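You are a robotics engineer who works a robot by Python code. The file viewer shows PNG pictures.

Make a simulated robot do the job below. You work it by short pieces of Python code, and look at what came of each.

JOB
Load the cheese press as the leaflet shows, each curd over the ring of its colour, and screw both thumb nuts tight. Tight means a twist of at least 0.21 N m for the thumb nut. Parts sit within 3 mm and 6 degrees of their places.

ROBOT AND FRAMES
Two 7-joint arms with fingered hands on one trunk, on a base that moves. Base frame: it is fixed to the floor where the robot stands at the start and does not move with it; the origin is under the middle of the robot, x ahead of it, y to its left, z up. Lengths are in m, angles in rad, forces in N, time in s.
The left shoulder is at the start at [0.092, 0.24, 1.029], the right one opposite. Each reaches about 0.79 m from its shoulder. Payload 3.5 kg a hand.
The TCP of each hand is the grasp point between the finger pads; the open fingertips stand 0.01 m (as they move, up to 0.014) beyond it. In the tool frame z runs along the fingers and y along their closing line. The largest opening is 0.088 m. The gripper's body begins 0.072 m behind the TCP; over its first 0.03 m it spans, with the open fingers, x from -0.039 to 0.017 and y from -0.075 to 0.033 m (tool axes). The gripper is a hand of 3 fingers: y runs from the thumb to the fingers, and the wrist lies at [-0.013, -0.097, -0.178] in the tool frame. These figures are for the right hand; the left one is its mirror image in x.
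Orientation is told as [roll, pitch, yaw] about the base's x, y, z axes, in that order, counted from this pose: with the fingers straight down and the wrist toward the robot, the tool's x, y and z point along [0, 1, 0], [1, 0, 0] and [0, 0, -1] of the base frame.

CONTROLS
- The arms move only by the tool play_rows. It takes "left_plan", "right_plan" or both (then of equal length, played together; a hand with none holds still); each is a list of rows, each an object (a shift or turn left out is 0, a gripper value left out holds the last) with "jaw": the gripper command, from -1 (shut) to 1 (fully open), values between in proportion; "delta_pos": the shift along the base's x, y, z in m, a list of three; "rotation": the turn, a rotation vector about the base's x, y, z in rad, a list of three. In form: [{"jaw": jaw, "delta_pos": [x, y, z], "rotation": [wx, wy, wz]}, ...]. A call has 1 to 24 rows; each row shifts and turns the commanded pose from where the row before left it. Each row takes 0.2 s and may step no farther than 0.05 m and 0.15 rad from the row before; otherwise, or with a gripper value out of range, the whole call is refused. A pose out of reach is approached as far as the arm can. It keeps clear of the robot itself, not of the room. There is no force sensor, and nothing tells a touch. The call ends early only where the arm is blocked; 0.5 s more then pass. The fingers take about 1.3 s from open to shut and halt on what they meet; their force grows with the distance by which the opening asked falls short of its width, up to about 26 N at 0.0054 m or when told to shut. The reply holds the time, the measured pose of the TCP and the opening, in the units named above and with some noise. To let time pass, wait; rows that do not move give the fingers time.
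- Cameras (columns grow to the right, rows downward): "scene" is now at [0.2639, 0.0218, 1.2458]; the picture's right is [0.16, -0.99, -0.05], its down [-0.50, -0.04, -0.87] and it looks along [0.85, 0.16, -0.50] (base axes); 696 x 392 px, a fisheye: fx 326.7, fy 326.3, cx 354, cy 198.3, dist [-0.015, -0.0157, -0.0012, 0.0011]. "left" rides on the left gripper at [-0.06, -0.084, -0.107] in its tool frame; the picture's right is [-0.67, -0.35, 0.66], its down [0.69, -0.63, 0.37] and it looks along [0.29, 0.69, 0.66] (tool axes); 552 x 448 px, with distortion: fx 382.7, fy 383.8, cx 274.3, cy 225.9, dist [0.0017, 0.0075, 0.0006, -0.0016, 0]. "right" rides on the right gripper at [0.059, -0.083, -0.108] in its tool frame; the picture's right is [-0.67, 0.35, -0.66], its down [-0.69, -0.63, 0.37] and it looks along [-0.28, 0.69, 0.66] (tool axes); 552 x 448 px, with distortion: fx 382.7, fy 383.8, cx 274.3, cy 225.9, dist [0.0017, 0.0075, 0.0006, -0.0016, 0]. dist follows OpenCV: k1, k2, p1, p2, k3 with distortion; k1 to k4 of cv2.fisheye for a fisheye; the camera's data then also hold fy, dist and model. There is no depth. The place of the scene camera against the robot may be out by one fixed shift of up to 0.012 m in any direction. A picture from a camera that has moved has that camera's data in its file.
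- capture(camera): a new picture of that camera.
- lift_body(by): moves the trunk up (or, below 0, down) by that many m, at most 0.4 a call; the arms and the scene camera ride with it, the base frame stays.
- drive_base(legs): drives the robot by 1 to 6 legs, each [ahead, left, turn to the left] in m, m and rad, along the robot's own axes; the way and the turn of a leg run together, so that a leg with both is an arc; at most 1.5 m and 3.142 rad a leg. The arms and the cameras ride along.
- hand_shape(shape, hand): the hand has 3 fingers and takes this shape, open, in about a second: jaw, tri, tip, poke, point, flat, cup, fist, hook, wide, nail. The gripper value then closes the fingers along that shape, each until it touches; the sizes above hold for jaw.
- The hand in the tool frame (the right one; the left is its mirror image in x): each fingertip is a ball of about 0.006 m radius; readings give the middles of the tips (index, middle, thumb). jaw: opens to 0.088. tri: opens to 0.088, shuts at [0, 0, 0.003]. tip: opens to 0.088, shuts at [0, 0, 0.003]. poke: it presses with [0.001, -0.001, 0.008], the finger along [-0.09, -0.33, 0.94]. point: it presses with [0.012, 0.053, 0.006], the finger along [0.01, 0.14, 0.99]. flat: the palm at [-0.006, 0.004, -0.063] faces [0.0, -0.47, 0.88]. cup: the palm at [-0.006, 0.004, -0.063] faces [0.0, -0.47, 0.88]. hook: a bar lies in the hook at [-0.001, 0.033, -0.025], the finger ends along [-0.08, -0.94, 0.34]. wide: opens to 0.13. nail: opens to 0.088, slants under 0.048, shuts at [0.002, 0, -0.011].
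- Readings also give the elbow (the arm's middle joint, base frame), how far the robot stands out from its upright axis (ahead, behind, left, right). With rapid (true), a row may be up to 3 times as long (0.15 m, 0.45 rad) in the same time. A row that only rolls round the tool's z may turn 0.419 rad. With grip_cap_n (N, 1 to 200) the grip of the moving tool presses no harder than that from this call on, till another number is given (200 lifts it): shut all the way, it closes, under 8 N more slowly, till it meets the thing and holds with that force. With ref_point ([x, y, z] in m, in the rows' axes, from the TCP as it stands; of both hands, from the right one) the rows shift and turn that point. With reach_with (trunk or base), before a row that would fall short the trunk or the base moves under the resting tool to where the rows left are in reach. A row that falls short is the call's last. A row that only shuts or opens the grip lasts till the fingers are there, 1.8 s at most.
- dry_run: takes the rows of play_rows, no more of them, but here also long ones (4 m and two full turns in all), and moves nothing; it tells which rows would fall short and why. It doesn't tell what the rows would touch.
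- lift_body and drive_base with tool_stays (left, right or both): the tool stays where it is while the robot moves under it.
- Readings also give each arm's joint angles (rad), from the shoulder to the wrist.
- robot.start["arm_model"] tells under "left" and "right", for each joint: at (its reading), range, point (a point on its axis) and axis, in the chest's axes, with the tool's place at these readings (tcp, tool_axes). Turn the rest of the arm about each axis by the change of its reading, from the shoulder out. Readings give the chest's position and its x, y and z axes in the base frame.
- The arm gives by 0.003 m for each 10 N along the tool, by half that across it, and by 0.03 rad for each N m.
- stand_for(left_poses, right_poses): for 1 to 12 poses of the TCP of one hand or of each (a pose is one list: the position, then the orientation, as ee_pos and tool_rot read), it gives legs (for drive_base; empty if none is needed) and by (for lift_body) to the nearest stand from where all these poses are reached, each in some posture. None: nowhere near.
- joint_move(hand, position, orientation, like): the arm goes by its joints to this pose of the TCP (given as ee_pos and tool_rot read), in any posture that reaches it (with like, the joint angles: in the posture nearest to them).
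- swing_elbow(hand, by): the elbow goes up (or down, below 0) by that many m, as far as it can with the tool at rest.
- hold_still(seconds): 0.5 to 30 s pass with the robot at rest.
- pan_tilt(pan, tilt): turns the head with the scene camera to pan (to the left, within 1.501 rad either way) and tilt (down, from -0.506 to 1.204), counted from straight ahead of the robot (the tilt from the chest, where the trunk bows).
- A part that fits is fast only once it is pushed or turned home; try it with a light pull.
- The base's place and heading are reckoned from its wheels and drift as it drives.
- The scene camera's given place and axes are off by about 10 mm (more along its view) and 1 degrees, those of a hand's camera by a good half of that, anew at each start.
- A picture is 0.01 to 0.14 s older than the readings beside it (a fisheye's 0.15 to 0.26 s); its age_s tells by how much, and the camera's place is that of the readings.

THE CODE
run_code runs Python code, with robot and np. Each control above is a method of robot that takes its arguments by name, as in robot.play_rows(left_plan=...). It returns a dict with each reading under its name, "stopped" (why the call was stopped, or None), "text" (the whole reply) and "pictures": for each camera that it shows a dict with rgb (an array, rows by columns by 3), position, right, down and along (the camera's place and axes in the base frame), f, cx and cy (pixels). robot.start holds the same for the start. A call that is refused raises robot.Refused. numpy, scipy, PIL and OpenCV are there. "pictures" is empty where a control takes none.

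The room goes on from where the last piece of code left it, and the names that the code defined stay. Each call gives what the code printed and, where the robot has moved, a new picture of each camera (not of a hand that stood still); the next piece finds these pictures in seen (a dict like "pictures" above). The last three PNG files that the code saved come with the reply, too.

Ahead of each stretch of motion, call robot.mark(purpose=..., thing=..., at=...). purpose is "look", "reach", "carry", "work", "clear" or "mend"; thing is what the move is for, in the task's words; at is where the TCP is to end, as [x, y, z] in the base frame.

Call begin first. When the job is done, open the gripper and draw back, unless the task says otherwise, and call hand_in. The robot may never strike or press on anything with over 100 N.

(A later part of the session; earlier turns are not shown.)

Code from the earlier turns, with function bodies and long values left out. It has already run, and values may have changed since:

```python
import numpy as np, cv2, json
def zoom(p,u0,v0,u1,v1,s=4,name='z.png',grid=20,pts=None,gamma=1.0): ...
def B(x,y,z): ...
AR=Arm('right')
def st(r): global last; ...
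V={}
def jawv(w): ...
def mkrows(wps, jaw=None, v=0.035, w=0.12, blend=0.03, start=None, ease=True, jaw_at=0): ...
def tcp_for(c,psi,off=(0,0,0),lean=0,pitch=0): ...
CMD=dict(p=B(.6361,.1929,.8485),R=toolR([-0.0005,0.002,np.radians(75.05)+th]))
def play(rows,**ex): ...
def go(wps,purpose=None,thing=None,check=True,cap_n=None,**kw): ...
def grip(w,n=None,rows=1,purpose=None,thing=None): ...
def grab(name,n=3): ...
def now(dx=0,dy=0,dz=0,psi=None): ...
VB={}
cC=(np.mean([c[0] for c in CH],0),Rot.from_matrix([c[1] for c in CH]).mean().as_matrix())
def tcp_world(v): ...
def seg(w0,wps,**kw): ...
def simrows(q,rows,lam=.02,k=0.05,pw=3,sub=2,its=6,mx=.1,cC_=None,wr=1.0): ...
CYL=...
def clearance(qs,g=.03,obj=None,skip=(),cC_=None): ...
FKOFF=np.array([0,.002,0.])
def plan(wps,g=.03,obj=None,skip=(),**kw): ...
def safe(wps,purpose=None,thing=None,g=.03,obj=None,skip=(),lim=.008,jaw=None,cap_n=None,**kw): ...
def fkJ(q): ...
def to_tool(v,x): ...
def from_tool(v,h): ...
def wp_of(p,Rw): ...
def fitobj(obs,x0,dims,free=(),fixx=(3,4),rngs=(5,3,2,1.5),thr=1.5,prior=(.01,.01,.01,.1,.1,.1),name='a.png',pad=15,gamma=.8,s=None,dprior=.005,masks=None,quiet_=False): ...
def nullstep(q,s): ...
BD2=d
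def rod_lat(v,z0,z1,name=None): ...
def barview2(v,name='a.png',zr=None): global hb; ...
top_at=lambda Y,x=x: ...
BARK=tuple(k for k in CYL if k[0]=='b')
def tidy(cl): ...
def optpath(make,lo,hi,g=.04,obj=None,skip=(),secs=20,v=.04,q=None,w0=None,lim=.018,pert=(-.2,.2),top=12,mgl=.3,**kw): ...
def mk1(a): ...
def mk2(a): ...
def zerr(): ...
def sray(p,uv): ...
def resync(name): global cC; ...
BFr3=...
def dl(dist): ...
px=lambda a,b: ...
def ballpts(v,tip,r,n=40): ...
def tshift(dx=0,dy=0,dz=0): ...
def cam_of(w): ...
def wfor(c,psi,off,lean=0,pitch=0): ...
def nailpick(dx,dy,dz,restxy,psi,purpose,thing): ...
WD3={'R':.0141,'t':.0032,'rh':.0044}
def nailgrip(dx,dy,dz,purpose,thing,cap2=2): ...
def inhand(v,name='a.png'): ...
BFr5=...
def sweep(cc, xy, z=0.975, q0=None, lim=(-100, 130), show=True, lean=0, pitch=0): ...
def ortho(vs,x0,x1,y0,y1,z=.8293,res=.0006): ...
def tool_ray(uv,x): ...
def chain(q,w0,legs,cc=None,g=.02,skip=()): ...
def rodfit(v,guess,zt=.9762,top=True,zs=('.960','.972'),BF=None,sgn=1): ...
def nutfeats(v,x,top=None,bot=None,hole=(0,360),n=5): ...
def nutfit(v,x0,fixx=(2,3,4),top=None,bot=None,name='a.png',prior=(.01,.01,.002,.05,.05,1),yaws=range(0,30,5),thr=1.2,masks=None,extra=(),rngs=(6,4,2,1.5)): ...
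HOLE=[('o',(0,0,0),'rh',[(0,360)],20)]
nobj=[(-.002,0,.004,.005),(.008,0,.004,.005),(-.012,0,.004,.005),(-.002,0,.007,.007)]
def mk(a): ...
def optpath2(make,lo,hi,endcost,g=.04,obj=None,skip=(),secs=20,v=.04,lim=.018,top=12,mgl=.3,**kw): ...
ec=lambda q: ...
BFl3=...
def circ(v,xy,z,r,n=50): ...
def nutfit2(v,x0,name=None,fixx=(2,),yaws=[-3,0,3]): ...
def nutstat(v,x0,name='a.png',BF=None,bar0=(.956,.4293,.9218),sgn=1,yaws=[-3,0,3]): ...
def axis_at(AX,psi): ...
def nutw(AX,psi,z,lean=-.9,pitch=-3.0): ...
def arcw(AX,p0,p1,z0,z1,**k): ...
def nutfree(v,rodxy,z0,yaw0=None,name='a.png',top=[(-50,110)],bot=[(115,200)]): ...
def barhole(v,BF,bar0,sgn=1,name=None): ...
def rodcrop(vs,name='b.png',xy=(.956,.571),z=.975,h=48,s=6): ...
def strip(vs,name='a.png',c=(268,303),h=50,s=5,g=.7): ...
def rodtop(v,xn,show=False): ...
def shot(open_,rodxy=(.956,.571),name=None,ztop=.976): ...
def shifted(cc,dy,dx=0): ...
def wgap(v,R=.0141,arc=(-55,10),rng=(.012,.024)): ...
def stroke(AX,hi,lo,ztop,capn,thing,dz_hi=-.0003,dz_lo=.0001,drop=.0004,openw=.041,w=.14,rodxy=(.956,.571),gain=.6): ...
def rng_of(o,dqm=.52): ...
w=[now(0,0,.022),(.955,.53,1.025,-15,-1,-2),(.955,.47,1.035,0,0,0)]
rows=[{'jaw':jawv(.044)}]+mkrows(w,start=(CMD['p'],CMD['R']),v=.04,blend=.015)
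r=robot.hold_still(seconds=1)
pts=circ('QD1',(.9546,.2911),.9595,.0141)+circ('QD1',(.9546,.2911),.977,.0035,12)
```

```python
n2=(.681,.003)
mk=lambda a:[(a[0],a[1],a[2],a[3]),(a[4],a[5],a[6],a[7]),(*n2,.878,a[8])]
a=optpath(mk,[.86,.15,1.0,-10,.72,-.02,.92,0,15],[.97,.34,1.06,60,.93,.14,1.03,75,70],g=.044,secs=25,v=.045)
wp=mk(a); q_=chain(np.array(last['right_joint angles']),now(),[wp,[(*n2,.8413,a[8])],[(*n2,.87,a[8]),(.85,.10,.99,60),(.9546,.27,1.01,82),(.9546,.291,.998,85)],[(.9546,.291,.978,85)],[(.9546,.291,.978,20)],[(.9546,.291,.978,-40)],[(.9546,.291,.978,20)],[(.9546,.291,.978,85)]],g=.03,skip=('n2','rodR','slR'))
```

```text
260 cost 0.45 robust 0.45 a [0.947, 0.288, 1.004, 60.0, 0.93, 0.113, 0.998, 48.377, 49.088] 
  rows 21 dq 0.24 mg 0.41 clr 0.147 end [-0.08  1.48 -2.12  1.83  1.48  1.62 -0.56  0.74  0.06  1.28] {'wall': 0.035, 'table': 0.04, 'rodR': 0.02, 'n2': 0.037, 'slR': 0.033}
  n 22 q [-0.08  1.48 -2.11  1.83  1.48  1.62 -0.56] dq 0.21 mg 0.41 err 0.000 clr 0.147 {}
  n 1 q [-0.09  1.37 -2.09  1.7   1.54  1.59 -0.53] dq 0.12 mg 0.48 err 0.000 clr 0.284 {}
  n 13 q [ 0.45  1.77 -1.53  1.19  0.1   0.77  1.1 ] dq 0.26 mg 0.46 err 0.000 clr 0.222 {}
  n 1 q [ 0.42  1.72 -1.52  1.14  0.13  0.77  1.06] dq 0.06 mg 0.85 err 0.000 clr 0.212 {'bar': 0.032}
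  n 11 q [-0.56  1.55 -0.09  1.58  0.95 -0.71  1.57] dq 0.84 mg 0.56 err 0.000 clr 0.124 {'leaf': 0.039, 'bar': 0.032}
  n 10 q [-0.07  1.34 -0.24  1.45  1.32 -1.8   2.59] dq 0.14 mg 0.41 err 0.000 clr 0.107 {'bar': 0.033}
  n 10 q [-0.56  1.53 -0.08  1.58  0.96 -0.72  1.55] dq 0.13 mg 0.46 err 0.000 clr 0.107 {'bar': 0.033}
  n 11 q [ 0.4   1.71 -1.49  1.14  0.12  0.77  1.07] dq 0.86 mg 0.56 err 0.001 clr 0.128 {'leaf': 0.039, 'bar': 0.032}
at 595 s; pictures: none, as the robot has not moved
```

```python
def cyc(cc,xy,q,hi,lo,n=3,z=.975,verbose=False):
    # bring q onto the pose at hi
    p,Rm,_,_=fkJ(q); w_s=wp_of(cc[0]+cc[1]@p+FKOFF,cc[1]@Rm)
    o=simrows(q,seg(w_s,[(*xy,z,hi,-1,-2)],v=.02)+[{}]*3,lam=.01,its=6,k=.08,cC_=cc); q=o[-1,:7]; out=[]
    for i in range(n):
        rows=seg((*xy,z,hi,-1,-2),[(*xy,z,lo,-1,-2)],w=.14)+[{}]*3+seg((*xy,z,lo,-1,-2),[(*xy,z,hi,-1,-2)],w=.148)+[{}]*3
        o=simrows(q,rows,lam=.01,its=6,k=.08,cC_=cc); dq=np.abs(np.diff(np.vstack([q,o[:,:7]]),axis=0)).max(); mg=np.minimum(o[:,:7]-AR.rg[:,0],AR.rg[:,1]-o[:,:7]).min()
        Et=np.linalg.norm(np.diff(o[:,7:10],axis=0),axis=1).sum(); q=o[-1,:7]
        out.append((dq,mg,Et,o[:,10].min(),o[:,11].max()))
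    cl=clearance(o[:,:7],.04,None,('rodL','rodR','slL','slR','nutL')+tuple(BARK),cC_=cc)
    return np.array(out),q,o,min([b[0] for b in cl.values()]+[.05])
cD=cC
qa=np.array([0.42,1.72,-1.52,1.14,0.13,0.77,1.06]); qb=np.array([-.2,1.6,-.6,1.15,-.35,.7,1.45]); qc=np.array([0.555,1.255,-0.876,0.754,2.492,-0.81,-0.789])
o_,q_,oo,cl=cyc((cD[0]+[-.0012,.074,0],cD[1]),(.956,.571),qc,82,-32); print('left@C',np.round(o_[-1],3),np.round(q_,2),np.round(oo[len(oo)//2-2,:7],2))
for dy in (0,-.06,-.12,-.2):
  for dz in (0,-.06,-.12):
    cc=(cD[0]+[0,dy,dz],cD[1])
    for nm,qq in (('a',qa),('b',qb),('c',qc)):
        o_,q_,oo,cl=cyc(cc,(.955,.291),qq,85,-40); print(dy,dz,nm,'dq',np.round(o_[:,0],2),'mg %.2f Et %.2f clr %.3f err %.3f cl %.3f'%(*o_[-1,1:],cl),np.round(q_,2))
```

```text
left@C [0.475 0.531 0.354 0.112 0.   ] [ 0.51  1.21 -0.68  0.73  2.32 -0.88 -0.72] [ 0.88  1.05 -1.17  0.79  1.39 -1.61  2.43]
0 0 a dq [1.03 0.69 0.69] mg 0.05 Et 0.28 clr 0.066 err 0.177 cl 0.000 [ 0.82  1.66 -2.1   1.1   0.43  0.88  0.83]
0 0 b dq [0.18 0.18 0.18] mg 0.31 Et 0.28 clr 0.097 err 0.000 cl 0.037 [-0.22  1.58 -0.58  1.09 -0.38  0.79  1.34]
0 0 c dq [0.72 0.73 0.69] mg 0.05 Et 0.28 clr 0.066 err 0.177 cl 0.000 [ 0.82  1.66 -2.1   1.1   0.43  0.88  0.83]
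0 -0.06 a dq [1.05 1.11 1.11] mg 0.05 Et 0.41 clr 0.116 err 0.109 cl -0.032 [ 1.03  1.95 -1.88  1.43  0.01  0.62 -0.1 ]
0 -0.06 b dq [0.94 1.11 1.11] mg 0.05 Et 0.41 clr 0.116 err 0.109 cl -0.032 [ 1.03  1.95 -1.88  1.43  0.01  0.62 -0.1 ]
0 -0.06 c dq [0.83 0.83 0.83] mg 0.05 Et 1.00 clr 0.085 err 0.491 cl 0.019 [-0.59  1.54  0.07  1.19  2.76 -0.89 -1.02]
0 -0.12 a dq [0.21 0.21 0.41] mg 0.33 Et 0.45 clr 0.097 err 0.000 cl 0.037 [ 0.34  1.99 -1.33  1.31 -0.02  0.87  1.23]
0 -0.12 b dq [0.6  0.53 0.5 ] mg 0.35 Et 0.33 clr 0.097 err 0.000 cl 0.037 [-0.42  2.03 -0.67  1.28  0.17  0.9   1.13]
0 -0.12 c dq [0.37 0.27 0.25] mg 0.32 Et 0.34 clr 0.091 err 0.000 cl 0.037 [-0.42  1.18  0.67  1.28  2.13 -1.49 -0.44]
-0.06 0 a dq [0.18 0.32 0.48] mg 0.30 Et 0.29 clr 0.097 err 0.000 cl 0.037 [ 0.76  1.61 -1.84  1.07  0.21  0.75  1.09]
-0.06 0 b dq [0.49 0.43 0.39] mg 0.28 Et 0.33 clr 0.097 err 0.000 cl 0.037 [ 0.17  1.58 -0.95  1.07 -0.37  0.72  1.45]
-0.06 0 c dq [1.04 1.04 1.04] mg 0.05 Et 0.55 clr 0.064 err 0.192 cl -0.016 [-0.13  1.37 -0.23  1.05  2.5  -0.88 -0.93]
-0.06 -0.06 a dq [1.16 1.08 1.08] mg 0.05 Et 0.94 clr 0.097 err 0.635 cl -0.004 [ 1.37  1.71 -2.48  1.19  0.26  0.79  1.09]
-0.06 -0.06 b dq [0.66 0.21 0.21] mg 0.05 Et 0.25 clr 0.097 err 0.196 cl -0.019 [-0.13  1.06  0.52  1.18 -2.08  1.46  1.84]
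-0.06 -0.06 c dq [1.09 1.08 1.07] mg 0.11 Et 0.36 clr 0.097 err 0.001 cl 0.037 [-0.24  1.59 -0.27  1.17  2.73 -0.83 -0.94]
-0.06 -0.12 a dq [1.09 0.38 0.22] mg 0.05 Et 0.41 clr 0.098 err 0.016 cl 0.034 [-1.1   2.17 -0.01  1.18  0.34  0.88  1.14]
-0.06 -0.12 b dq [0.39 0.22 0.24] mg 0.05 Et 0.43 clr 0.098 err 0.017 cl 0.034 [-1.1   2.17 -0.01  1.18  0.34  0.88  1.14]
-0.06 -0.12 c dq [0.48 0.23 0.24] mg 0.05 Et 0.43 clr 0.098 err 0.017 cl 0.034 [-1.1   2.17 -0.01  1.18  0.34  0.88  1.14]
-0.12 0 a dq [0.21 0.18 0.18] mg 0.33 Et 0.27 clr 0.097 err 0.000 cl 0.037 [ 0.92  1.5  -1.95  0.98  0.16  0.72  1.23]
-0.12 0 b dq [0.68 0.18 0.18] mg 0.34 Et 0.29 clr 0.097 err 0.000 cl 0.037 [ 0.87  1.51 -1.87  0.98  0.1   0.71  1.27]
-0.12 0 c dq [1.02 0.87 0.79] mg 0.33 Et 0.39 clr 0.097 err 0.000 cl 0.037 [ 0.15  1.35 -0.47  0.96  2.46 -0.86 -0.85]
-0.12 -0.06 a dq [1.19 1.18 1.18] mg 0.05 Et 0.69 clr 0.097 err 0.560 cl 0.037 [ 1.41  1.57 -2.5   1.11  0.3   0.75  1.18]
-0.12 -0.06 b dq [0.47 0.22 0.22] mg 0.05 Et 0.24 clr 0.102 err 0.202 cl -0.018 [ 0.07  1.06  0.37  1.1  -2.14  1.42  1.91]
-0.12 -0.06 c dq [0.63 0.61 0.6 ] mg 0.28 Et 0.34 clr 0.097 err 0.000 cl 0.037 [ 0.12  1.53 -0.52  1.11  2.57 -0.84 -0.79]
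-0.12 -0.12 a dq [0.48 0.2  0.2 ] mg 0.05 Et 0.19 clr 0.098 err 0.162 cl -0.013 [ 0.06  1.14  0.43  1.18 -2.17  1.54  1.97]
-0.12 -0.12 b dq [0.39 0.2  0.2 ] mg 0.05 Et 0.19 clr 0.098 err 0.162 cl -0.013 [ 0.06  1.14  0.43  1.18 -2.17  1.54  1.97]
-0.12 -0.12 c dq [0.49 0.49 0.48] mg 0.17 Et 0.33 clr 0.097 err 0.000 cl 0.037 [ 0.12  1.69 -0.54  1.19  2.68 -0.87 -0.74]
-0.2 0 a dq [0.39 0.25 0.32] mg 0.05 Et 0.39 clr 0.097 err 0.013 cl 0.037 [ 1.16  1.21 -2.46  0.73  0.51  0.83  1.21]
-0.2 0 b dq [0.68 0.25 0.32] mg 0.05 Et 0.39 clr 0.097 err 0.013 cl 0.037 [ 1.16  1.21 -2.46  0.73  0.51  0.83  1.21]
-0.2 0 c dq [0.6  0.55 0.51] mg 0.48 Et 0.41 clr 0.097 err 0.000 cl 0.037 [ 0.49  1.2  -0.64  0.73  2.34 -0.93 -0.77]
-0.2 -0.06 a dq [0.92 0.56 0.51] mg 0.28 Et 0.37 clr 0.097 err 0.000 cl 0.037 [ 0.61  1.42 -0.96  0.92  2.56 -0.85 -0.73]
-0.2 -0.06 b dq [0.35 0.23 0.23] mg 0.05 Et 0.24 clr 0.107 err 0.211 cl -0.011 [ 0.37  1.03  0.17  0.9  -2.2   1.37  1.94]
-0.2 -0.06 c dq [0.43 0.42 0.41] mg 0.39 Et 0.37 clr 0.097 err 0.000 cl 0.037 [ 0.49  1.36 -0.67  0.91  2.35 -0.94 -0.62]
-0.2 -0.12 a dq [0.35 0.22 0.22] mg 0.05 Et 0.18 clr 0.101 err 0.166 cl -0.014 [ 0.38  1.11  0.19  1.   -2.23  1.49  2.01]
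-0.2 -0.12 b dq [0.33 0.22 0.22] mg 0.05 Et 0.18 clr 0.101 err 0.166 cl -0.014 [ 0.38  1.11  0.19  1.   -2.23  1.49  2.01]
-0.2 -0.12 c dq [0.36 0.35 0.35] mg 0.34 Et 0.35 clr 0.096 err 0.000 cl 0.037 [ 0.53  1.48 -0.67  1.01  2.37 -1.01 -0.5 ]
at 595 s; pictures: none, as the robot has not moved
```

```python
wp=[(.947,.29,1.03,35),(.90,.11,1.0,48),(*n2,.90,45),(*n2,.872,45)]
cl,o=plan(wp,g=.044,v=.045,blend=.03,skip=('n2',))
print(np.round(o[::3,:10],2))
r=safe(wp,'reach','right thumb nut',g=.044,skip=('n2',),v=.045,blend=.03)
grab('QD2')
x=nutfit('QD2',np.r_[n2,.8426,0,0],top=[(-60,110)],bot=[(115,200)],extra=HOLE)
```

```text
plan n 17 end q [ 1.66  2.52 -2.52  2.46 -1.34 -0.24  1.75] E [ 0.66 -0.04  1.39] maxdq 0.66 mg 0.05 err 0.443 {'leaf': (-0.003, 14, 1), 'wall': (0.035, 0, 4), 'rodR': (0.038, 6, 0)}
[[ 0.9   1.73 -1.54  1.6   1.24 -1.    2.04  0.76  0.15  1.39]
 [ 0.75  1.92 -1.6   1.71  0.95 -0.51  1.77  0.75  0.11  1.42]
 [ 1.22  2.09 -2.29  1.72 -0.22 -0.09  2.37  0.73  0.06  1.43]
 [ 1.69  2.52 -2.52  1.65 -0.6   0.27  1.97  0.66 -0.04  1.39]
 [ 1.63  2.52 -2.52  2.01 -0.46  0.04  1.64  0.66 -0.04  1.4 ]
 [ 1.67  2.52 -2.52  2.43 -0.92 -0.12  1.53  0.66 -0.04  1.39]]
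plan n 17 end q [ 1.66  2.52 -2.52  2.46 -1.34 -0.24  1.75] E [ 0.66 -0.04  1.39] maxdq 0.66 mg 0.05 err 0.443 {'leaf': (-0.003, 14, 1), 'wall': (0.035, 0, 4), 'rodR': (0.038, 6, 0)}
Traceback (most recent call last):
  File "code366", line 4, in <module>
    r=safe(wp,'reach','right thumb nut',g=.044,skip=('n2',),v=.045,blend=.03)
  File "code66", line 10, in safe
    if bad: raise RuntimeError('too close %s'%bad)
            ^^^^^^^^^^^^^^^^^^^^^^^^^^^^^^^^^^^^^^
RuntimeError: too close {'leaf': (-0.003, 14, 1)}
at 595 s; pictures: none, as the robot has not moved
```

```python
mk=lambda a:[(a[0],a[1],a[2],a[3]),(a[4],a[5],a[6],a[7]),(*n2,.872,a[8])]
a=optpath(mk,[.88,.15,1.012,0,.72,-.02,.92,20,20],[.97,.34,1.05,75,.94,.14,1.03,85,75],g=.044,secs=40,v=.045,pert=(-.3,-.15,.15,.3),top=16,skip=('n2',))
wp=mk(a); cl,o=plan(wp,g=.044,v=.045,skip=('n2',)); print(np.round(o[::2,:11],2))
print(robot.dry_run(right_plan=mkrows(wp,start=(CMD['p'],CMD['R']),v=.045))['text'])
```

```text
351 cost 0.42 robust 0.48 a [0.947, 0.242, 1.04, 58.378, 0.937, 0.109, 1.03, 85.0, 63.691] 
  rows 21 dq 0.21 mg 0.53 clr 0.154 end [-0.23  1.5  -1.91  1.74  1.31  1.47 -0.6   0.74  0.04  1.29] {'wall': 0.035, 'table': 0.034}
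plan n 21 end q [-0.23  1.5  -1.91  1.74  1.31  1.47 -0.6 ] E [0.74 0.04 1.29] maxdq 0.21 mg 0.53 err 0.000 {'wall': (0.035, 0, 4), 'table': (0.034, 20, 1)}
[[ 0.9   1.73 -1.54  1.6   1.25 -1.    2.04  0.76  0.15  1.38  0.15]
 [ 0.82  1.86 -1.56  1.68  1.09 -0.7   1.83  0.76  0.12  1.41  0.16]
 [ 0.74  1.96 -1.61  1.7   0.94 -0.36  1.6   0.75  0.1   1.42  0.16]
 [ 0.54  2.01 -1.55  1.66  0.93 -0.01  1.26  0.74  0.09  1.44  0.19]
 [ 0.32  2.04 -1.49  1.58  0.71  0.36  1.13  0.74  0.09  1.44  0.23]
 [ 0.25  2.01 -1.63  1.44  0.6   0.77  0.82  0.74  0.09  1.44  0.28]
 [ 0.16  1.93 -1.75  1.25  0.49  1.18  0.5   0.75  0.09  1.41  0.32]
 [ 0.07  1.92 -1.85  1.47  0.77  1.16  0.19  0.74  0.08  1.41  0.32]
 [-0.02  1.83 -1.91  1.66  1.05  1.2  -0.14  0.75  0.07  1.38  0.32]
 [-0.14  1.66 -1.93  1.74  1.23  1.35 -0.43  0.75  0.06  1.34  0.32]
 [-0.23  1.5  -1.91  1.74  1.31  1.47 -0.6   0.74  0.04  1.29  0.32]]
every row is in reach
right fingertips at the last pose, as now bent (base frame): [[0.651, 0.224, 0.87], [0.666, 0.221, 0.87], [0.646, 0.167, 0.871]]
at 595 s; pictures: scene
```

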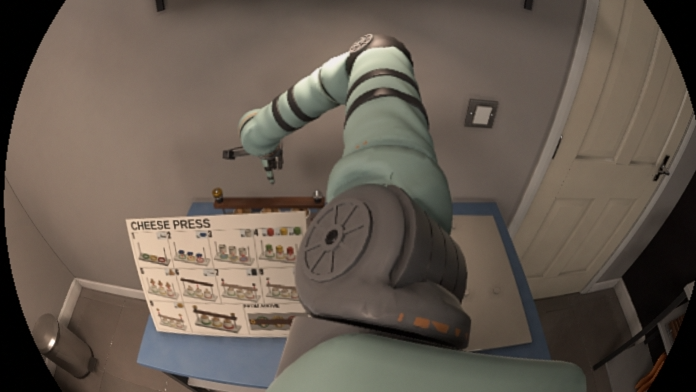

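```python
wp=[(.947,.242,1.04,58),(.93,.109,1.03,80),(*n2,.872,60)]
r=safe(wp,'reach','right thumb nut',g=.044,skip=('n2',),v=.045)
grab('QD2')
x=nutfit('QD2',np.r_[n2,.8426,0,0],top=[(-60,110)],bot=[(115,200)],extra=HOLE)
```

```text
plan n 20 end q [-0.18  1.49 -1.99  1.75  1.36  1.52 -0.59] E [0.74 0.05 1.29] maxdq 0.24 mg 0.53 err 0.000 {'wall': (0.035, 0, 4), 'table': (0.034, 19, 1)}
t 599.8 stop None TCP [0.6813 0.0024 0.8731] rp [0. 0.] psi 60.0 gap 0.0421 q [-0.161, 1.491, -2.007, 1.759, 1.361, 1.532, -0.599] E [0.737 0.051 1.289] clr 0.310
   cmd [0.681 0.003 0.872] err mm/mrad [ 0.3 -0.6  1.1 -0.  -0.  -0.2]
QD2 nut top [0.6825 0.0006 0.8426] tilt [0. 0.] yaw 16.0 q 0.65 tool [-0.0025 -0.001   0.0296]
at 600 s; pictures: scene, right, a.png
```

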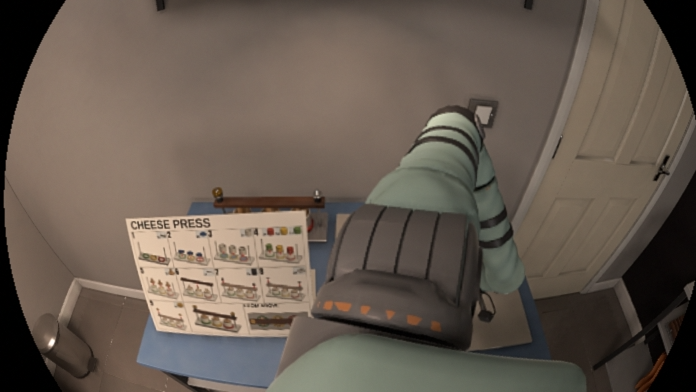

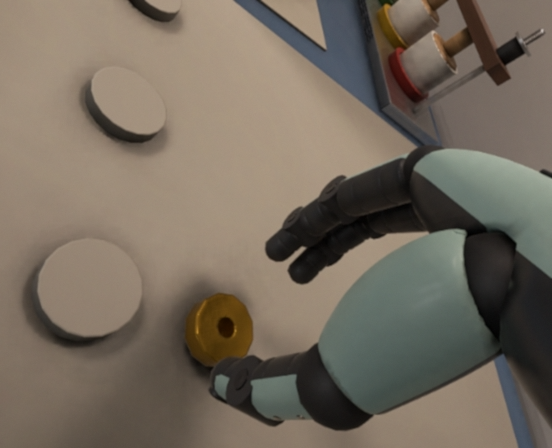

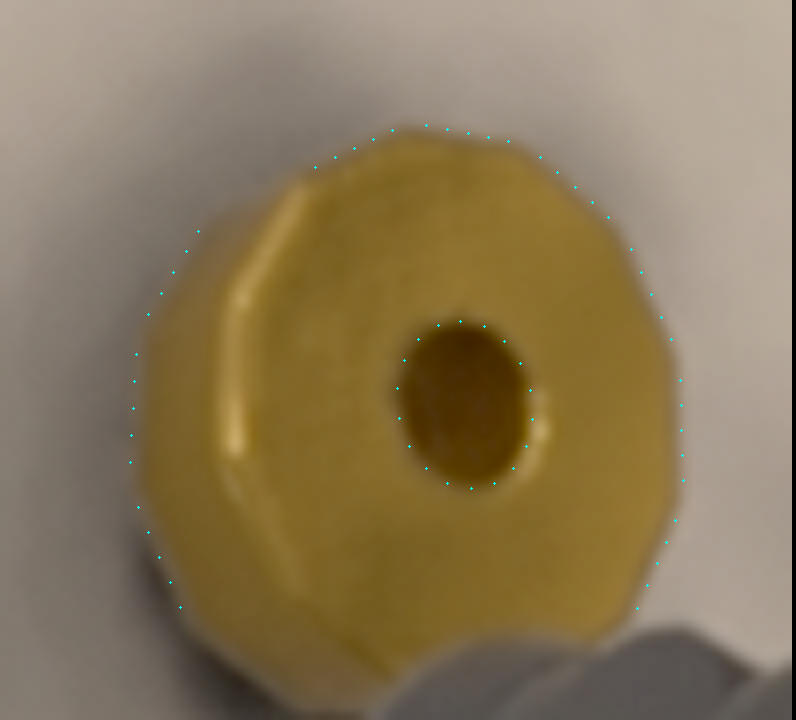

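```python
x2=nutfit('QD2',x,yaws=[0],top=[(-60,110)],bot=[(115,200)],extra=HOLE,fixx=(3,4),prior=(.01,.01,.003,.05,.05,1),name=None)
w=tshift(-.0013,-.0010,0); w=(w[0],w[1],.8410,60.5)
go([(w[0],w[1],.855,60.5),w],'reach','right thumb nut',v=.012,blend=.005)
grab('QD3'); x=nutfit('QD3',x,yaws=[-3,0,3],top=[(-60,110)],bot=[(115,175)],extra=HOLE)
```

```text
QD2 nut top [0.6835 0.0011 0.8412] tilt [0. 0.] yaw 16.5 q 0.67 tool [-0.0032 -0.0001  0.031 ]
t 601.0 stop None TCP [0.682  0.001  0.8421] rp [ 0.003 -0.001] psi 60.5 gap 0.0421 q [-0.166, 1.395, -1.99, 1.639, 1.393, 1.511, -0.562] E [0.729 0.048 1.256] clr 0.296
   cmd [0.6816 0.0015 0.841 ] err mm/mrad [ 0.4 -0.4  1.1  2.3  2.1  0.1]
QD3 nut top [0.682  0.0014 0.8426] tilt [0. 0.] yaw 15.0 q 0.35 tool [-0.0001  0.0008 -0.0014]
at 601 s; pictures: scene, right, a.png
```

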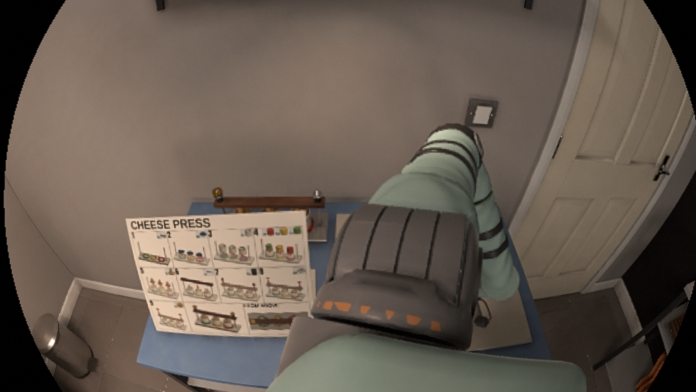

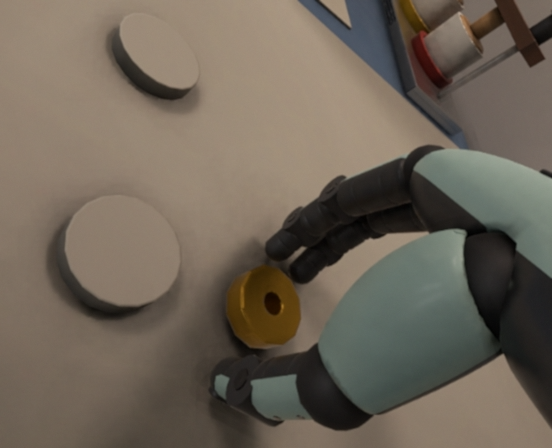

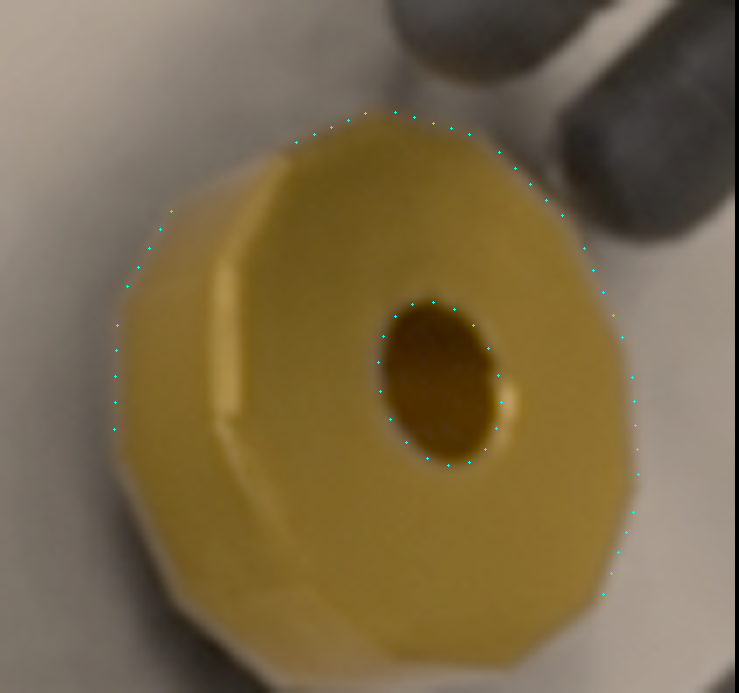

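```python
grip(0.0,8,purpose='reach',thing='right thumb nut')
grab('QD4'); xg=nutfit2('QD4',x,name='a.png')
CYL.pop('n2',None)
rR=np.array([.9546,.2911]); w0=now()
mk=lambda a:[(w0[0],w0[1],.865,w0[3]),(a[0],a[1],a[2],a[3]),(a[4],a[5],a[6],a[7]),(*rR,1.003,84,-1,-2)]
qb_=np.array([-0.2,1.65,-0.6,1.15,-0.35,0.75,1.38])
a=optpath2(mk,[.68,-.05,.88,10,.86,.10,1.0,10],[.93,.16,1.02,100,.97,.29,1.04,95],lambda q:.5*np.abs(q-qb_).max(),g=.025,obj=nobj,skip=('rodR',),secs=40,v=.045)
```

```text
t 602.3 stop None TCP [0.682  0.001  0.8421] rp [ 0.003 -0.001] psi 60.5 gap 0.0227 q [-0.166, 1.395, -1.99, 1.639, 1.395, 1.511, -0.564] E [0.729 0.048 1.256] clr 0.296
   cmd [0.6816 0.0015 0.841 ] err mm/mrad [ 0.4 -0.4  1.1  2.3  2.1  0.1]
[[0.0051, 0.0159, 0.0031], [-0.0091, 0.017, 0.0029], [0.0, -0.0192, 0.0029]]
QD4 nut top [ 0.6815 -0.0016  0.8426] tilt [-0.03   0.012] yaw 15.6 q 0.50 tool [-0.0012 -0.0021 -0.0014]
402 cost 0.59 robust 0.59 a [0.68, 0.027, 1.02, 73.865, 0.871, 0.285, 1.04, 95.0] 
  rows 14 dq 0.26 mg 0.36 clr 0.205 end [-0.02  1.75 -0.96  1.17 -0.03  0.78  1.19  0.76  0.1   1.36] {'wall': 0.043, 'table': 0.023, 'slR': 0.032}
at 602 s; pictures: scene, right, a.png
```

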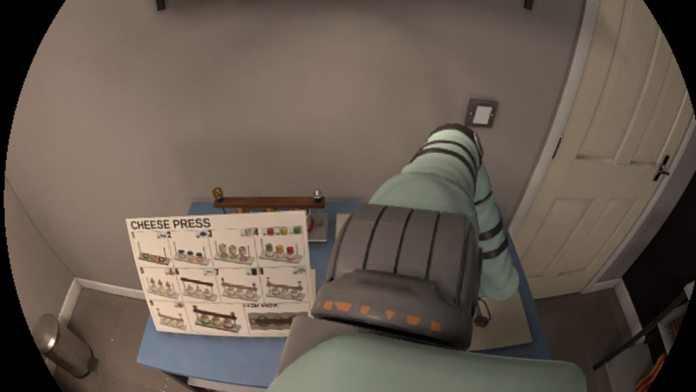

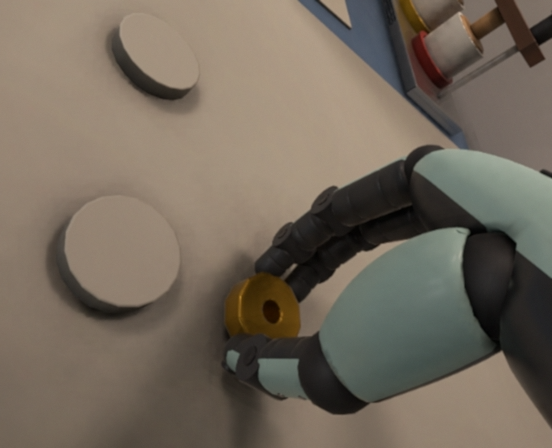

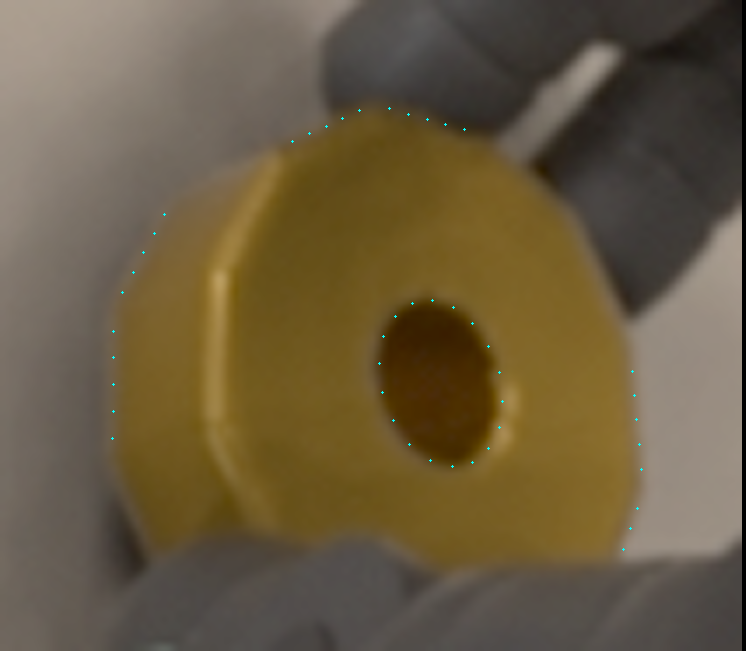

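```python
for wp in ([(w0[0],w0[1],.865,w0[3]),(.69,.035,1.0,72),(.87,.265,1.035,90),(*rR,1.003,84,-1,-2)],mk(a)):
    cl,o=plan(wp,g=.025,obj=nobj,skip=('rodR',),v=.045)
    o_,q_,oo,cl=cyc(cC,rR,o[-1,:7],84,-40,z=.977); print(np.round(o_,2),np.round(q_,2))
for s in (-.6,-.4,-.2,0,.2,.4):
    qq=nullstep(o[-1,:7],s) if s else o[-1,:7]; E=cC[0]+cC[1]@fkJ(qq)[2][3]
    o_,q_,oo,cl=cyc(cC,rR,qq,84,-40,z=.977); print(s,np.round(qq,2),np.round(E,3),np.round(o_[:,0],2),np.round(o_[:,4],3),np.round(q_,2))
```

```text
plan n 14 end q [ 0.07  1.76 -1.08  1.17  0.02  0.78  1.16] E [0.76 0.1  1.36] maxdq 0.25 mg 0.41 err 0.000 {'wall': (0.043, 13, 15), 'table': (0.022, 0, 21), 'slR': (0.032, 13, 21)}
[[0.5  0.39 0.44 0.1  0.  ]
 [0.66 0.42 0.5  0.1  0.  ]
 [0.72 0.45 0.59 0.09 0.  ]] [-0.37  1.2   0.23  1.1   2.26 -1.07 -0.83]
plan n 14 end q [-0.02  1.75 -0.96  1.17 -0.03  0.78  1.19] E [0.76 0.1  1.36] maxdq 0.26 mg 0.36 err 0.000 {'wall': (0.043, 13, 15), 'table': (0.023, 0, 21), 'slR': (0.032, 13, 21)}
[[0.36 0.36 0.37 0.1  0.  ]
 [0.5  0.39 0.44 0.1  0.  ]
 [0.66 0.43 0.5  0.1  0.  ]] [ 0.21  1.7  -1.26  1.13  0.09  0.77  1.08]
-0.6 [-0.3   1.68 -0.54  1.15 -0.28  0.78  1.35] [0.754 0.08  1.347] [0.18 0.18 0.18] [0. 0. 0.] [-0.22  1.6  -0.6   1.11 -0.33  0.76  1.35]
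-0.4 [-0.22  1.71 -0.68  1.16 -0.18  0.77  1.29] [0.755 0.086 1.353] [0.17 0.17 0.18] [0. 0. 0.] [-0.06  1.66 -0.88  1.12 -0.11  0.76  1.22]
-0.2 [-0.12  1.73 -0.82  1.17 -0.1   0.78  1.24] [0.757 0.093 1.358] [0.19 0.3  0.43] [0. 0. 0.] [ 0.12  1.69 -1.14  1.13  0.04  0.77  1.12]
0 [-0.02  1.75 -0.96  1.17 -0.03  0.78  1.19] [0.758 0.098 1.362] [0.36 0.5  0.66] [0. 0. 0.] [ 0.21  1.7  -1.26  1.13  0.09  0.77  1.08]
0.2 [ 0.1   1.76 -1.11  1.17  0.03  0.78  1.15] [0.759 0.103 1.365] [0.54 0.71 0.72] [0. 0. 0.] [-0.37  1.2   0.23  1.1   2.26 -1.07 -0.83]
0.4 [ 0.22  1.77 -1.26  1.18  0.08  0.79  1.11] [0.759 0.108 1.368] [0.71 0.53 0.46] [0. 0. 0.] [-0.35  1.16  0.29  1.1   2.2  -1.12 -0.79]
at 602 s; pictures: none, as the robot has not moved
```

```python
for s in (-.8,-1.0,-1.3):
    qq=nullstep(o[-1,:7],s); E=cC[0]+cC[1]@fkJ(qq)[2][3]
    o_,q_,oo,cl=cyc(cC,rR,qq,84,-40,z=.977); print(s,np.round(qq,2),np.round(E,3),np.round(o_[:,0],2),np.round(o_[:,4],3),np.round(q_,2))
wend=tcp_for((*rR,1.000),84,(-.0012,-.0015,0),0,0)
wp=[(w0[0],w0[1],.865,w0[3]),(.685,.03,1.01,73),(.871,.275,1.035,90),(wend[0],wend[1],1.018,85),wend]
r=safe(wp,'carry','right thumb nut',g=.025,obj=nobj,skip=('rodR',),v=.04,blend=.025)
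grab('QD5'); xh=nutfit2('QD5',np.r_[from_tool('QD5',to_tool('QD4',xg))] if False else np.r_[tcp_world('QD5')[0]+tcp_world('QD5')[1]@np.array([-.0012,-.0015,-.001]),0,0,xg[5]+np.radians(23.5)],name='a.png')
zoom(V['QD5'],130,220,340,400,s=5,name='b.png',gamma=.6,pts=circ('QD5',rR,.9605,.0141)+circ('QD5',rR,.977,.0035,12))
```

```text
-0.8 [-0.37  1.64 -0.41  1.15 -0.4   0.78  1.41] [0.752 0.073 1.34 ] [0.23 0.24 0.26] [0. 0. 0.] [-0.32  1.54 -0.38  1.1  -0.55  0.78  1.46]
-1.0 [-0.42  1.6  -0.29  1.15 -0.53  0.8   1.48] [0.749 0.065 1.331] [0.28 0.3  0.33] [0. 0. 0.] [-0.35  1.49 -0.28  1.1  -0.68  0.8   1.52]
-1.3 [-0.46  1.53 -0.14  1.14 -0.74  0.83  1.58] [0.745 0.055 1.316] [0.42 0.45 0.47] [0. 0. 0.] [-0.38  1.43 -0.15  1.1  -0.87  0.85  1.6 ]
plan n 16 end q [ 0.02  1.76 -0.99  1.19 -0.08  0.73  1.25] E [0.76 0.1  1.36] maxdq 0.25 mg 0.39 err 0.000 {'table': (0.02, 0, 21), 'slR': (0.029, 15, 21)}
t 606.8 stop None TCP [0.9533 0.2904 1.0004] rp [0.003 0.001] psi 84.2 gap 0.0235 q [0.052, 1.765, -1.045, 1.206, -0.035, 0.728, 1.218] E [0.754 0.104 1.366] clr 0.220
   cmd [0.9536 0.2927 1.    ] err mm/mrad [-0.2 -2.3  0.4 -0.7  3.1  2.9]
QD5 nut top [0.9551 0.29   1.0009] tilt [-0.049  0.027] yaw 6.4 q 0.39 tool [-0.0022 -0.001  -0.001 ]
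at 607 s; pictures: scene, right, a.png, b.png
```

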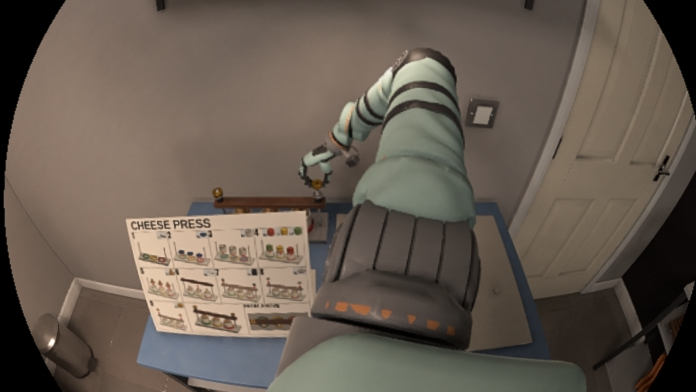

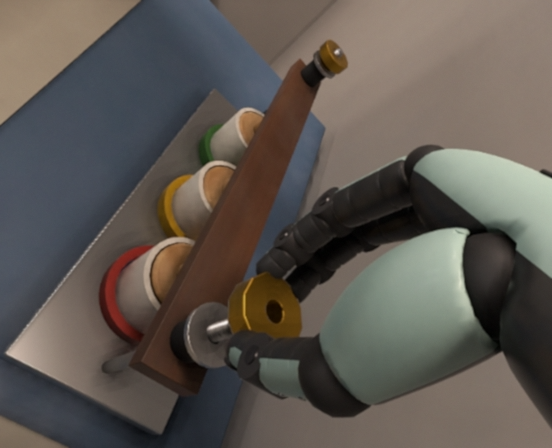

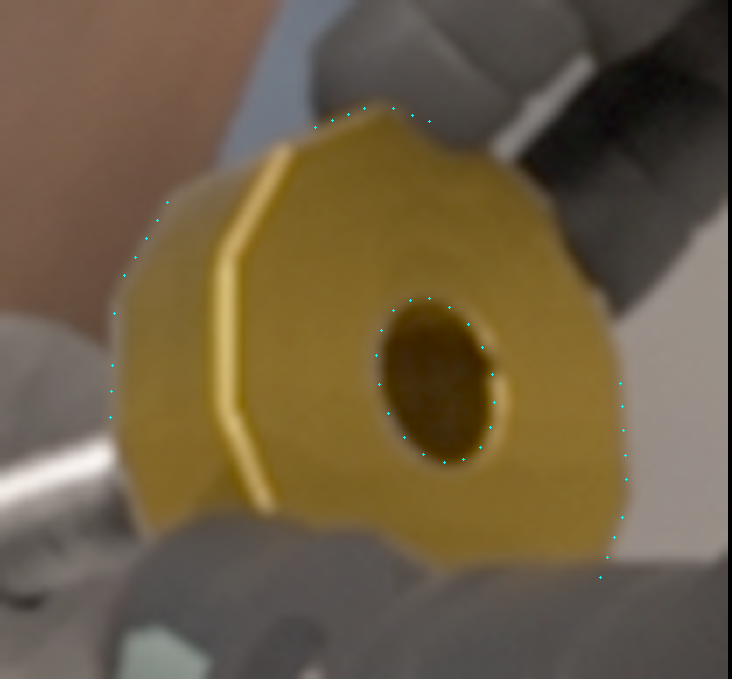

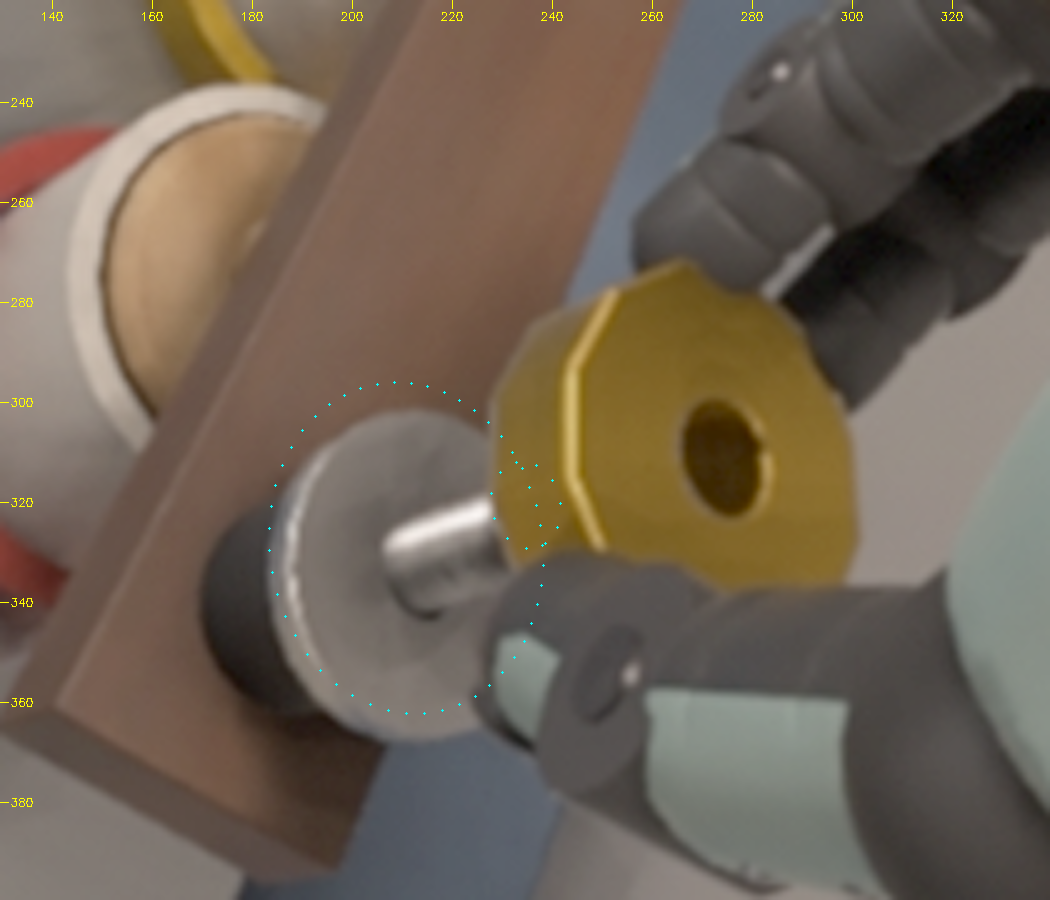

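```python
robot.mark(purpose='carry',thing='right thumb nut',at=[float(x) for x in CMD['p']])
r=robot.swing_elbow(hand='right',by=-0.022); st(r)
grab('QD6'); 
xh=nutfit2('QD6',xh,name='a.png')
print(BFr5,BFr3,BFl3,BD2)
zoom(V['QD6'],110,200,340,410,s=5,name='b.png',gamma=.6,pts=circ('QD6',rR,.9605,.0141))
```

```text
t 608.0 stop None TCP [0.9534 0.2904 1.0004] rp [ 0.003 -0.001] psi 84.2 gap 0.0229 q [-0.321, 1.679, -0.508, 1.185, -0.354, 0.731, 1.422] E [0.75  0.082 1.347] clr 0.220
QD6 nut top [0.9557 0.2895 1.0009] tilt [-0.042  0.   ] yaw 9.6 q 0.43 tool [-0.0028 -0.0014 -0.001 ]
[('l', ('w', -0.12, 'hb'), ('w', -0.04, 'hb'), 20), ('l', ('-w', -0.155, 'hb'), ('-w', -0.07, 'hb'), 20), ('l', ('-w', -0.155, 0), ('-w', -0.09, 0), 20), ('l', ('-w+.002', '-L', 'hb'), ('-.002', '-L', 'hb'), 10)] [('l', ('w', -0.13, 'hb'), ('w', -0.04, 'hb'), 20), ('l', ('-w', -0.155, 'hb'), ('-w', -0.07, 'hb'), 20), ('l', ('-w', -0.155, 0), ('-w', -0.09, 0), 20), ('o', (0, '-S', 'hb'), 'rh', [(60, 250)], 12), ('l', ('-w+.002', '-L', 'hb'), ('w-.006', '-L', 'hb'), 10)] [('l', ('w', 0.075, 'hb'), ('w', 0.112, 'hb'), 12), ('l', ('-w', 0.085, 'hb'), ('-w', 0.156, 'hb'), 16), ('l', ('-w', 0.09, 0), ('-w', 0.156, 0), 16), ('l', ('-w+.002', 'L', 'hb'), ('-.001', 'L', 'hb'), 8)] {'w': np.float64(0.015799903555507703), 'hb': np.float64(0.013465032176047678), 'S': 0.14, 'L': 0.158, 'rh': np.float64(0.004903626427575698)}
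at 608 s; pictures: scene, a.png, b.png
```

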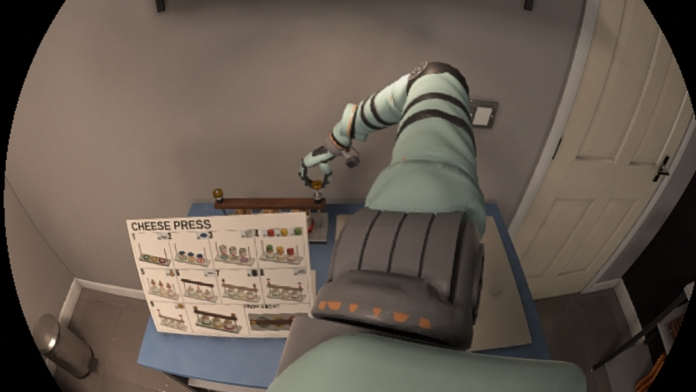

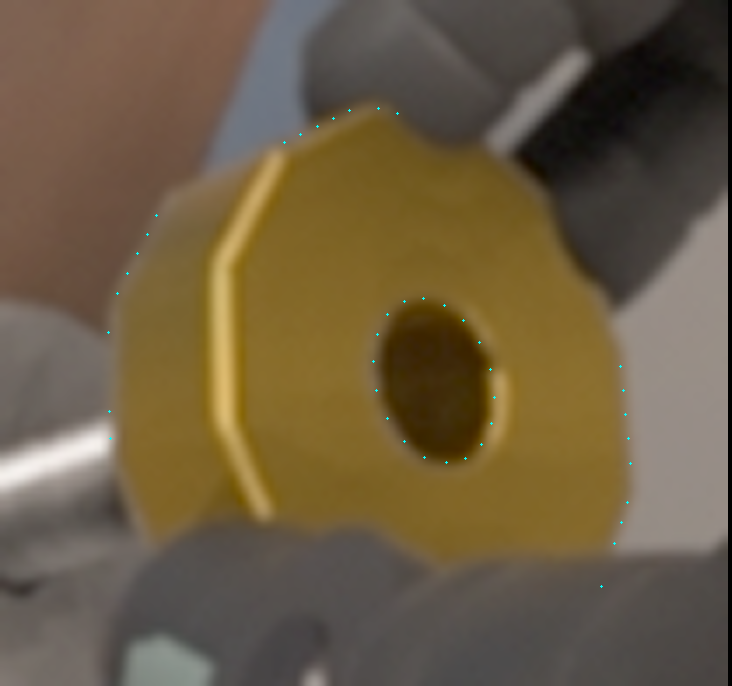

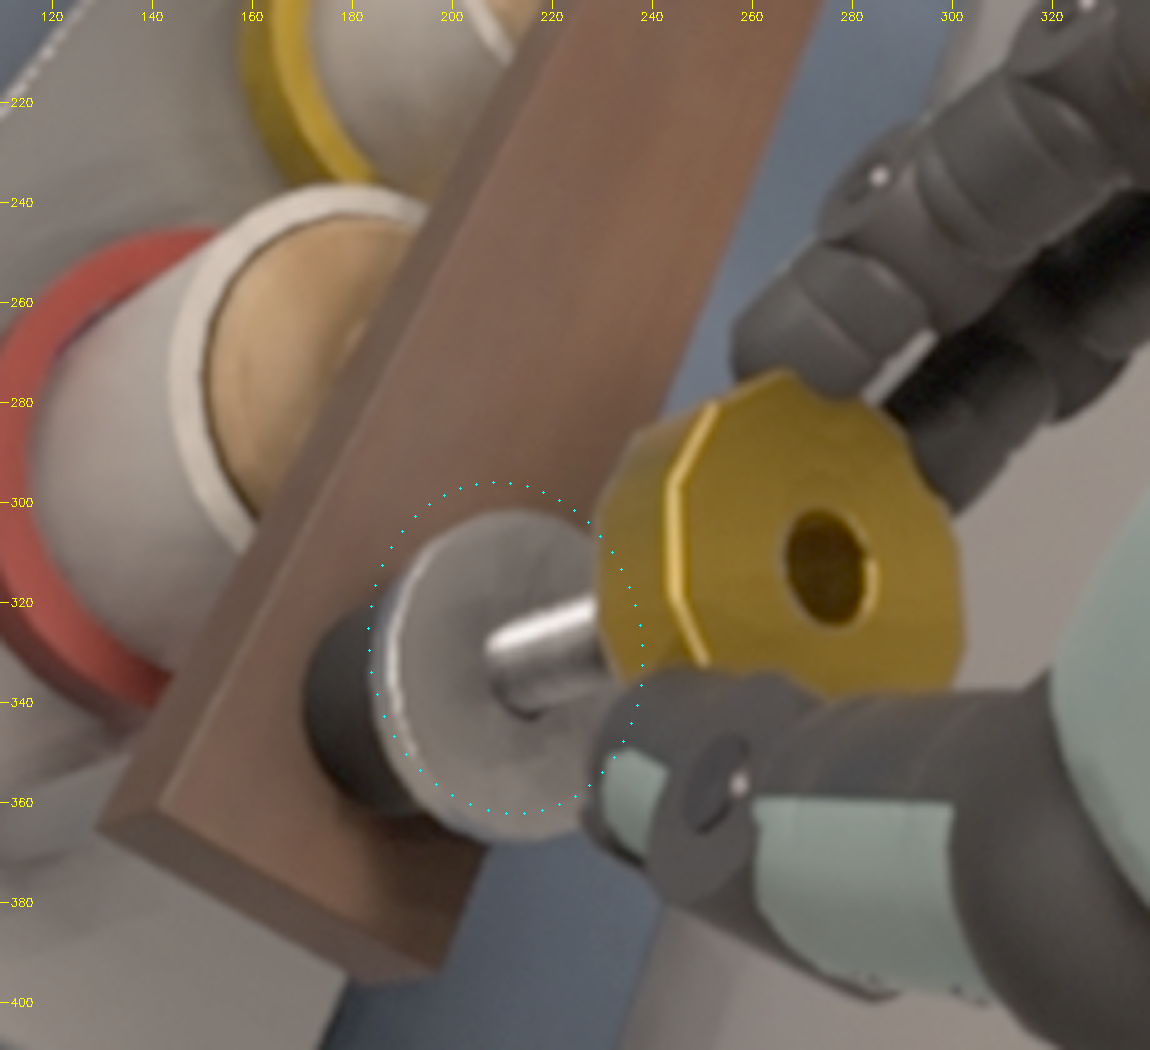

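```python
v='QD6'
BFr6=[('l',('w',-.09,'hb'),('w',.12,'hb'),30),('l',('-w',-.155,'hb'),('-w',.15,'hb'),40),('l',('-w',-.155,0),('-w',.10,0),40),('l',('-w+.002','-L','hb'),('w-.002','-L','hb'),10),('l',('-w+.002','-L',0),('w-.008','-L',0),10),('l',('w',-.156,'hb'),('w',-.146,'hb'),5)]
xb,dd=fitobj([(v,BFr6)],[.9565,.429,.9235,0,0,0],BD2,fixx=(4,),rngs=(6,4,3,2,1.5),name='a.png',prior=(.01,.01,.002,.02,.1,.01))
print('hole',xb[:2]-.14*np.array([-np.sin(xb[5]),np.cos(xb[5])]),'top at right hole',xb[2]+.01347-.14*xb[3],'left',xb[2]+.01347+.14*xb[3])
WF=[('o',(0,0,0),'R',[(70,130),(250,300)],14),('o',(0,0,'-t'),'R',[(170,250)],14)]
for z in (.960,.9615):
    xw,dd=fitobj([(v,WF)],[.9565,.289,z,0,0,0],WD3,fixx=(2,3,4,5),rngs=(4,3,2,1.5),name='b.png',prior=(.01,.01,.002,.02,.1,.01))
for zf in [(2,),()]:
    x3=nutfit(v,xh,yaws=[-4,-2,0,2],top=[(-60,-20),(60,110)],bot=[(115,175)],fixx=zf,prior=(.003,.003,.003,.1,.1,.3),extra=HOLE,name='c.png')
print(V[v]['tips'],tcp_world(v)[0])
```

```text
fit [ 0.9559  0.4299  0.9222 -0.0087  0.      0.0059] {} sd mm [0.12 0.14 0.28 2.46 1.11]
    [(30, 30, -0.0, 0.04), (32, 40, -0.18, 0.21), (37, 40, 0.11, 0.2), (10, 10, 0.05, 0.18), (10, 10, -0.03, 0.07), (5, 5, -0.01, 0.04)]
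hole [0.9567 0.2899] top at right hole 0.936911772472525 left 0.9344820495631575
fit [0.9578 0.2902 0.96   0.     0.     0.    ] {} sd mm [0.1  0.08]
    [(5, 9, -0.18, 0.18), (4, 6, -0.02, 0.05)]
fit [0.9576 0.2893 0.9615 0.     0.     0.    ] {} sd mm [0.12 0.1 ]
    [(4, 9, 0.29, 0.29), (5, 6, -0.16, 0.21)]
QD6 nut top [0.9558 0.2895 1.0009] tilt [-0.053  0.046] yaw 8.9 q 0.43 tool [-0.0029 -0.0014 -0.001 ]
QD6 nut top [0.9549 0.2884 1.0025] tilt [-0.07   0.045] yaw 9.0 q 0.50 tool [-0.0021 -0.0026 -0.0026]
[[ 0.0059  0.0151  0.0032]
 [-0.0103  0.0158  0.0032]
 [-0.001  -0.019   0.0021]] [0.9531 0.2912 0.9999]
at 608 s; pictures: a.png, b.png, c.png
```

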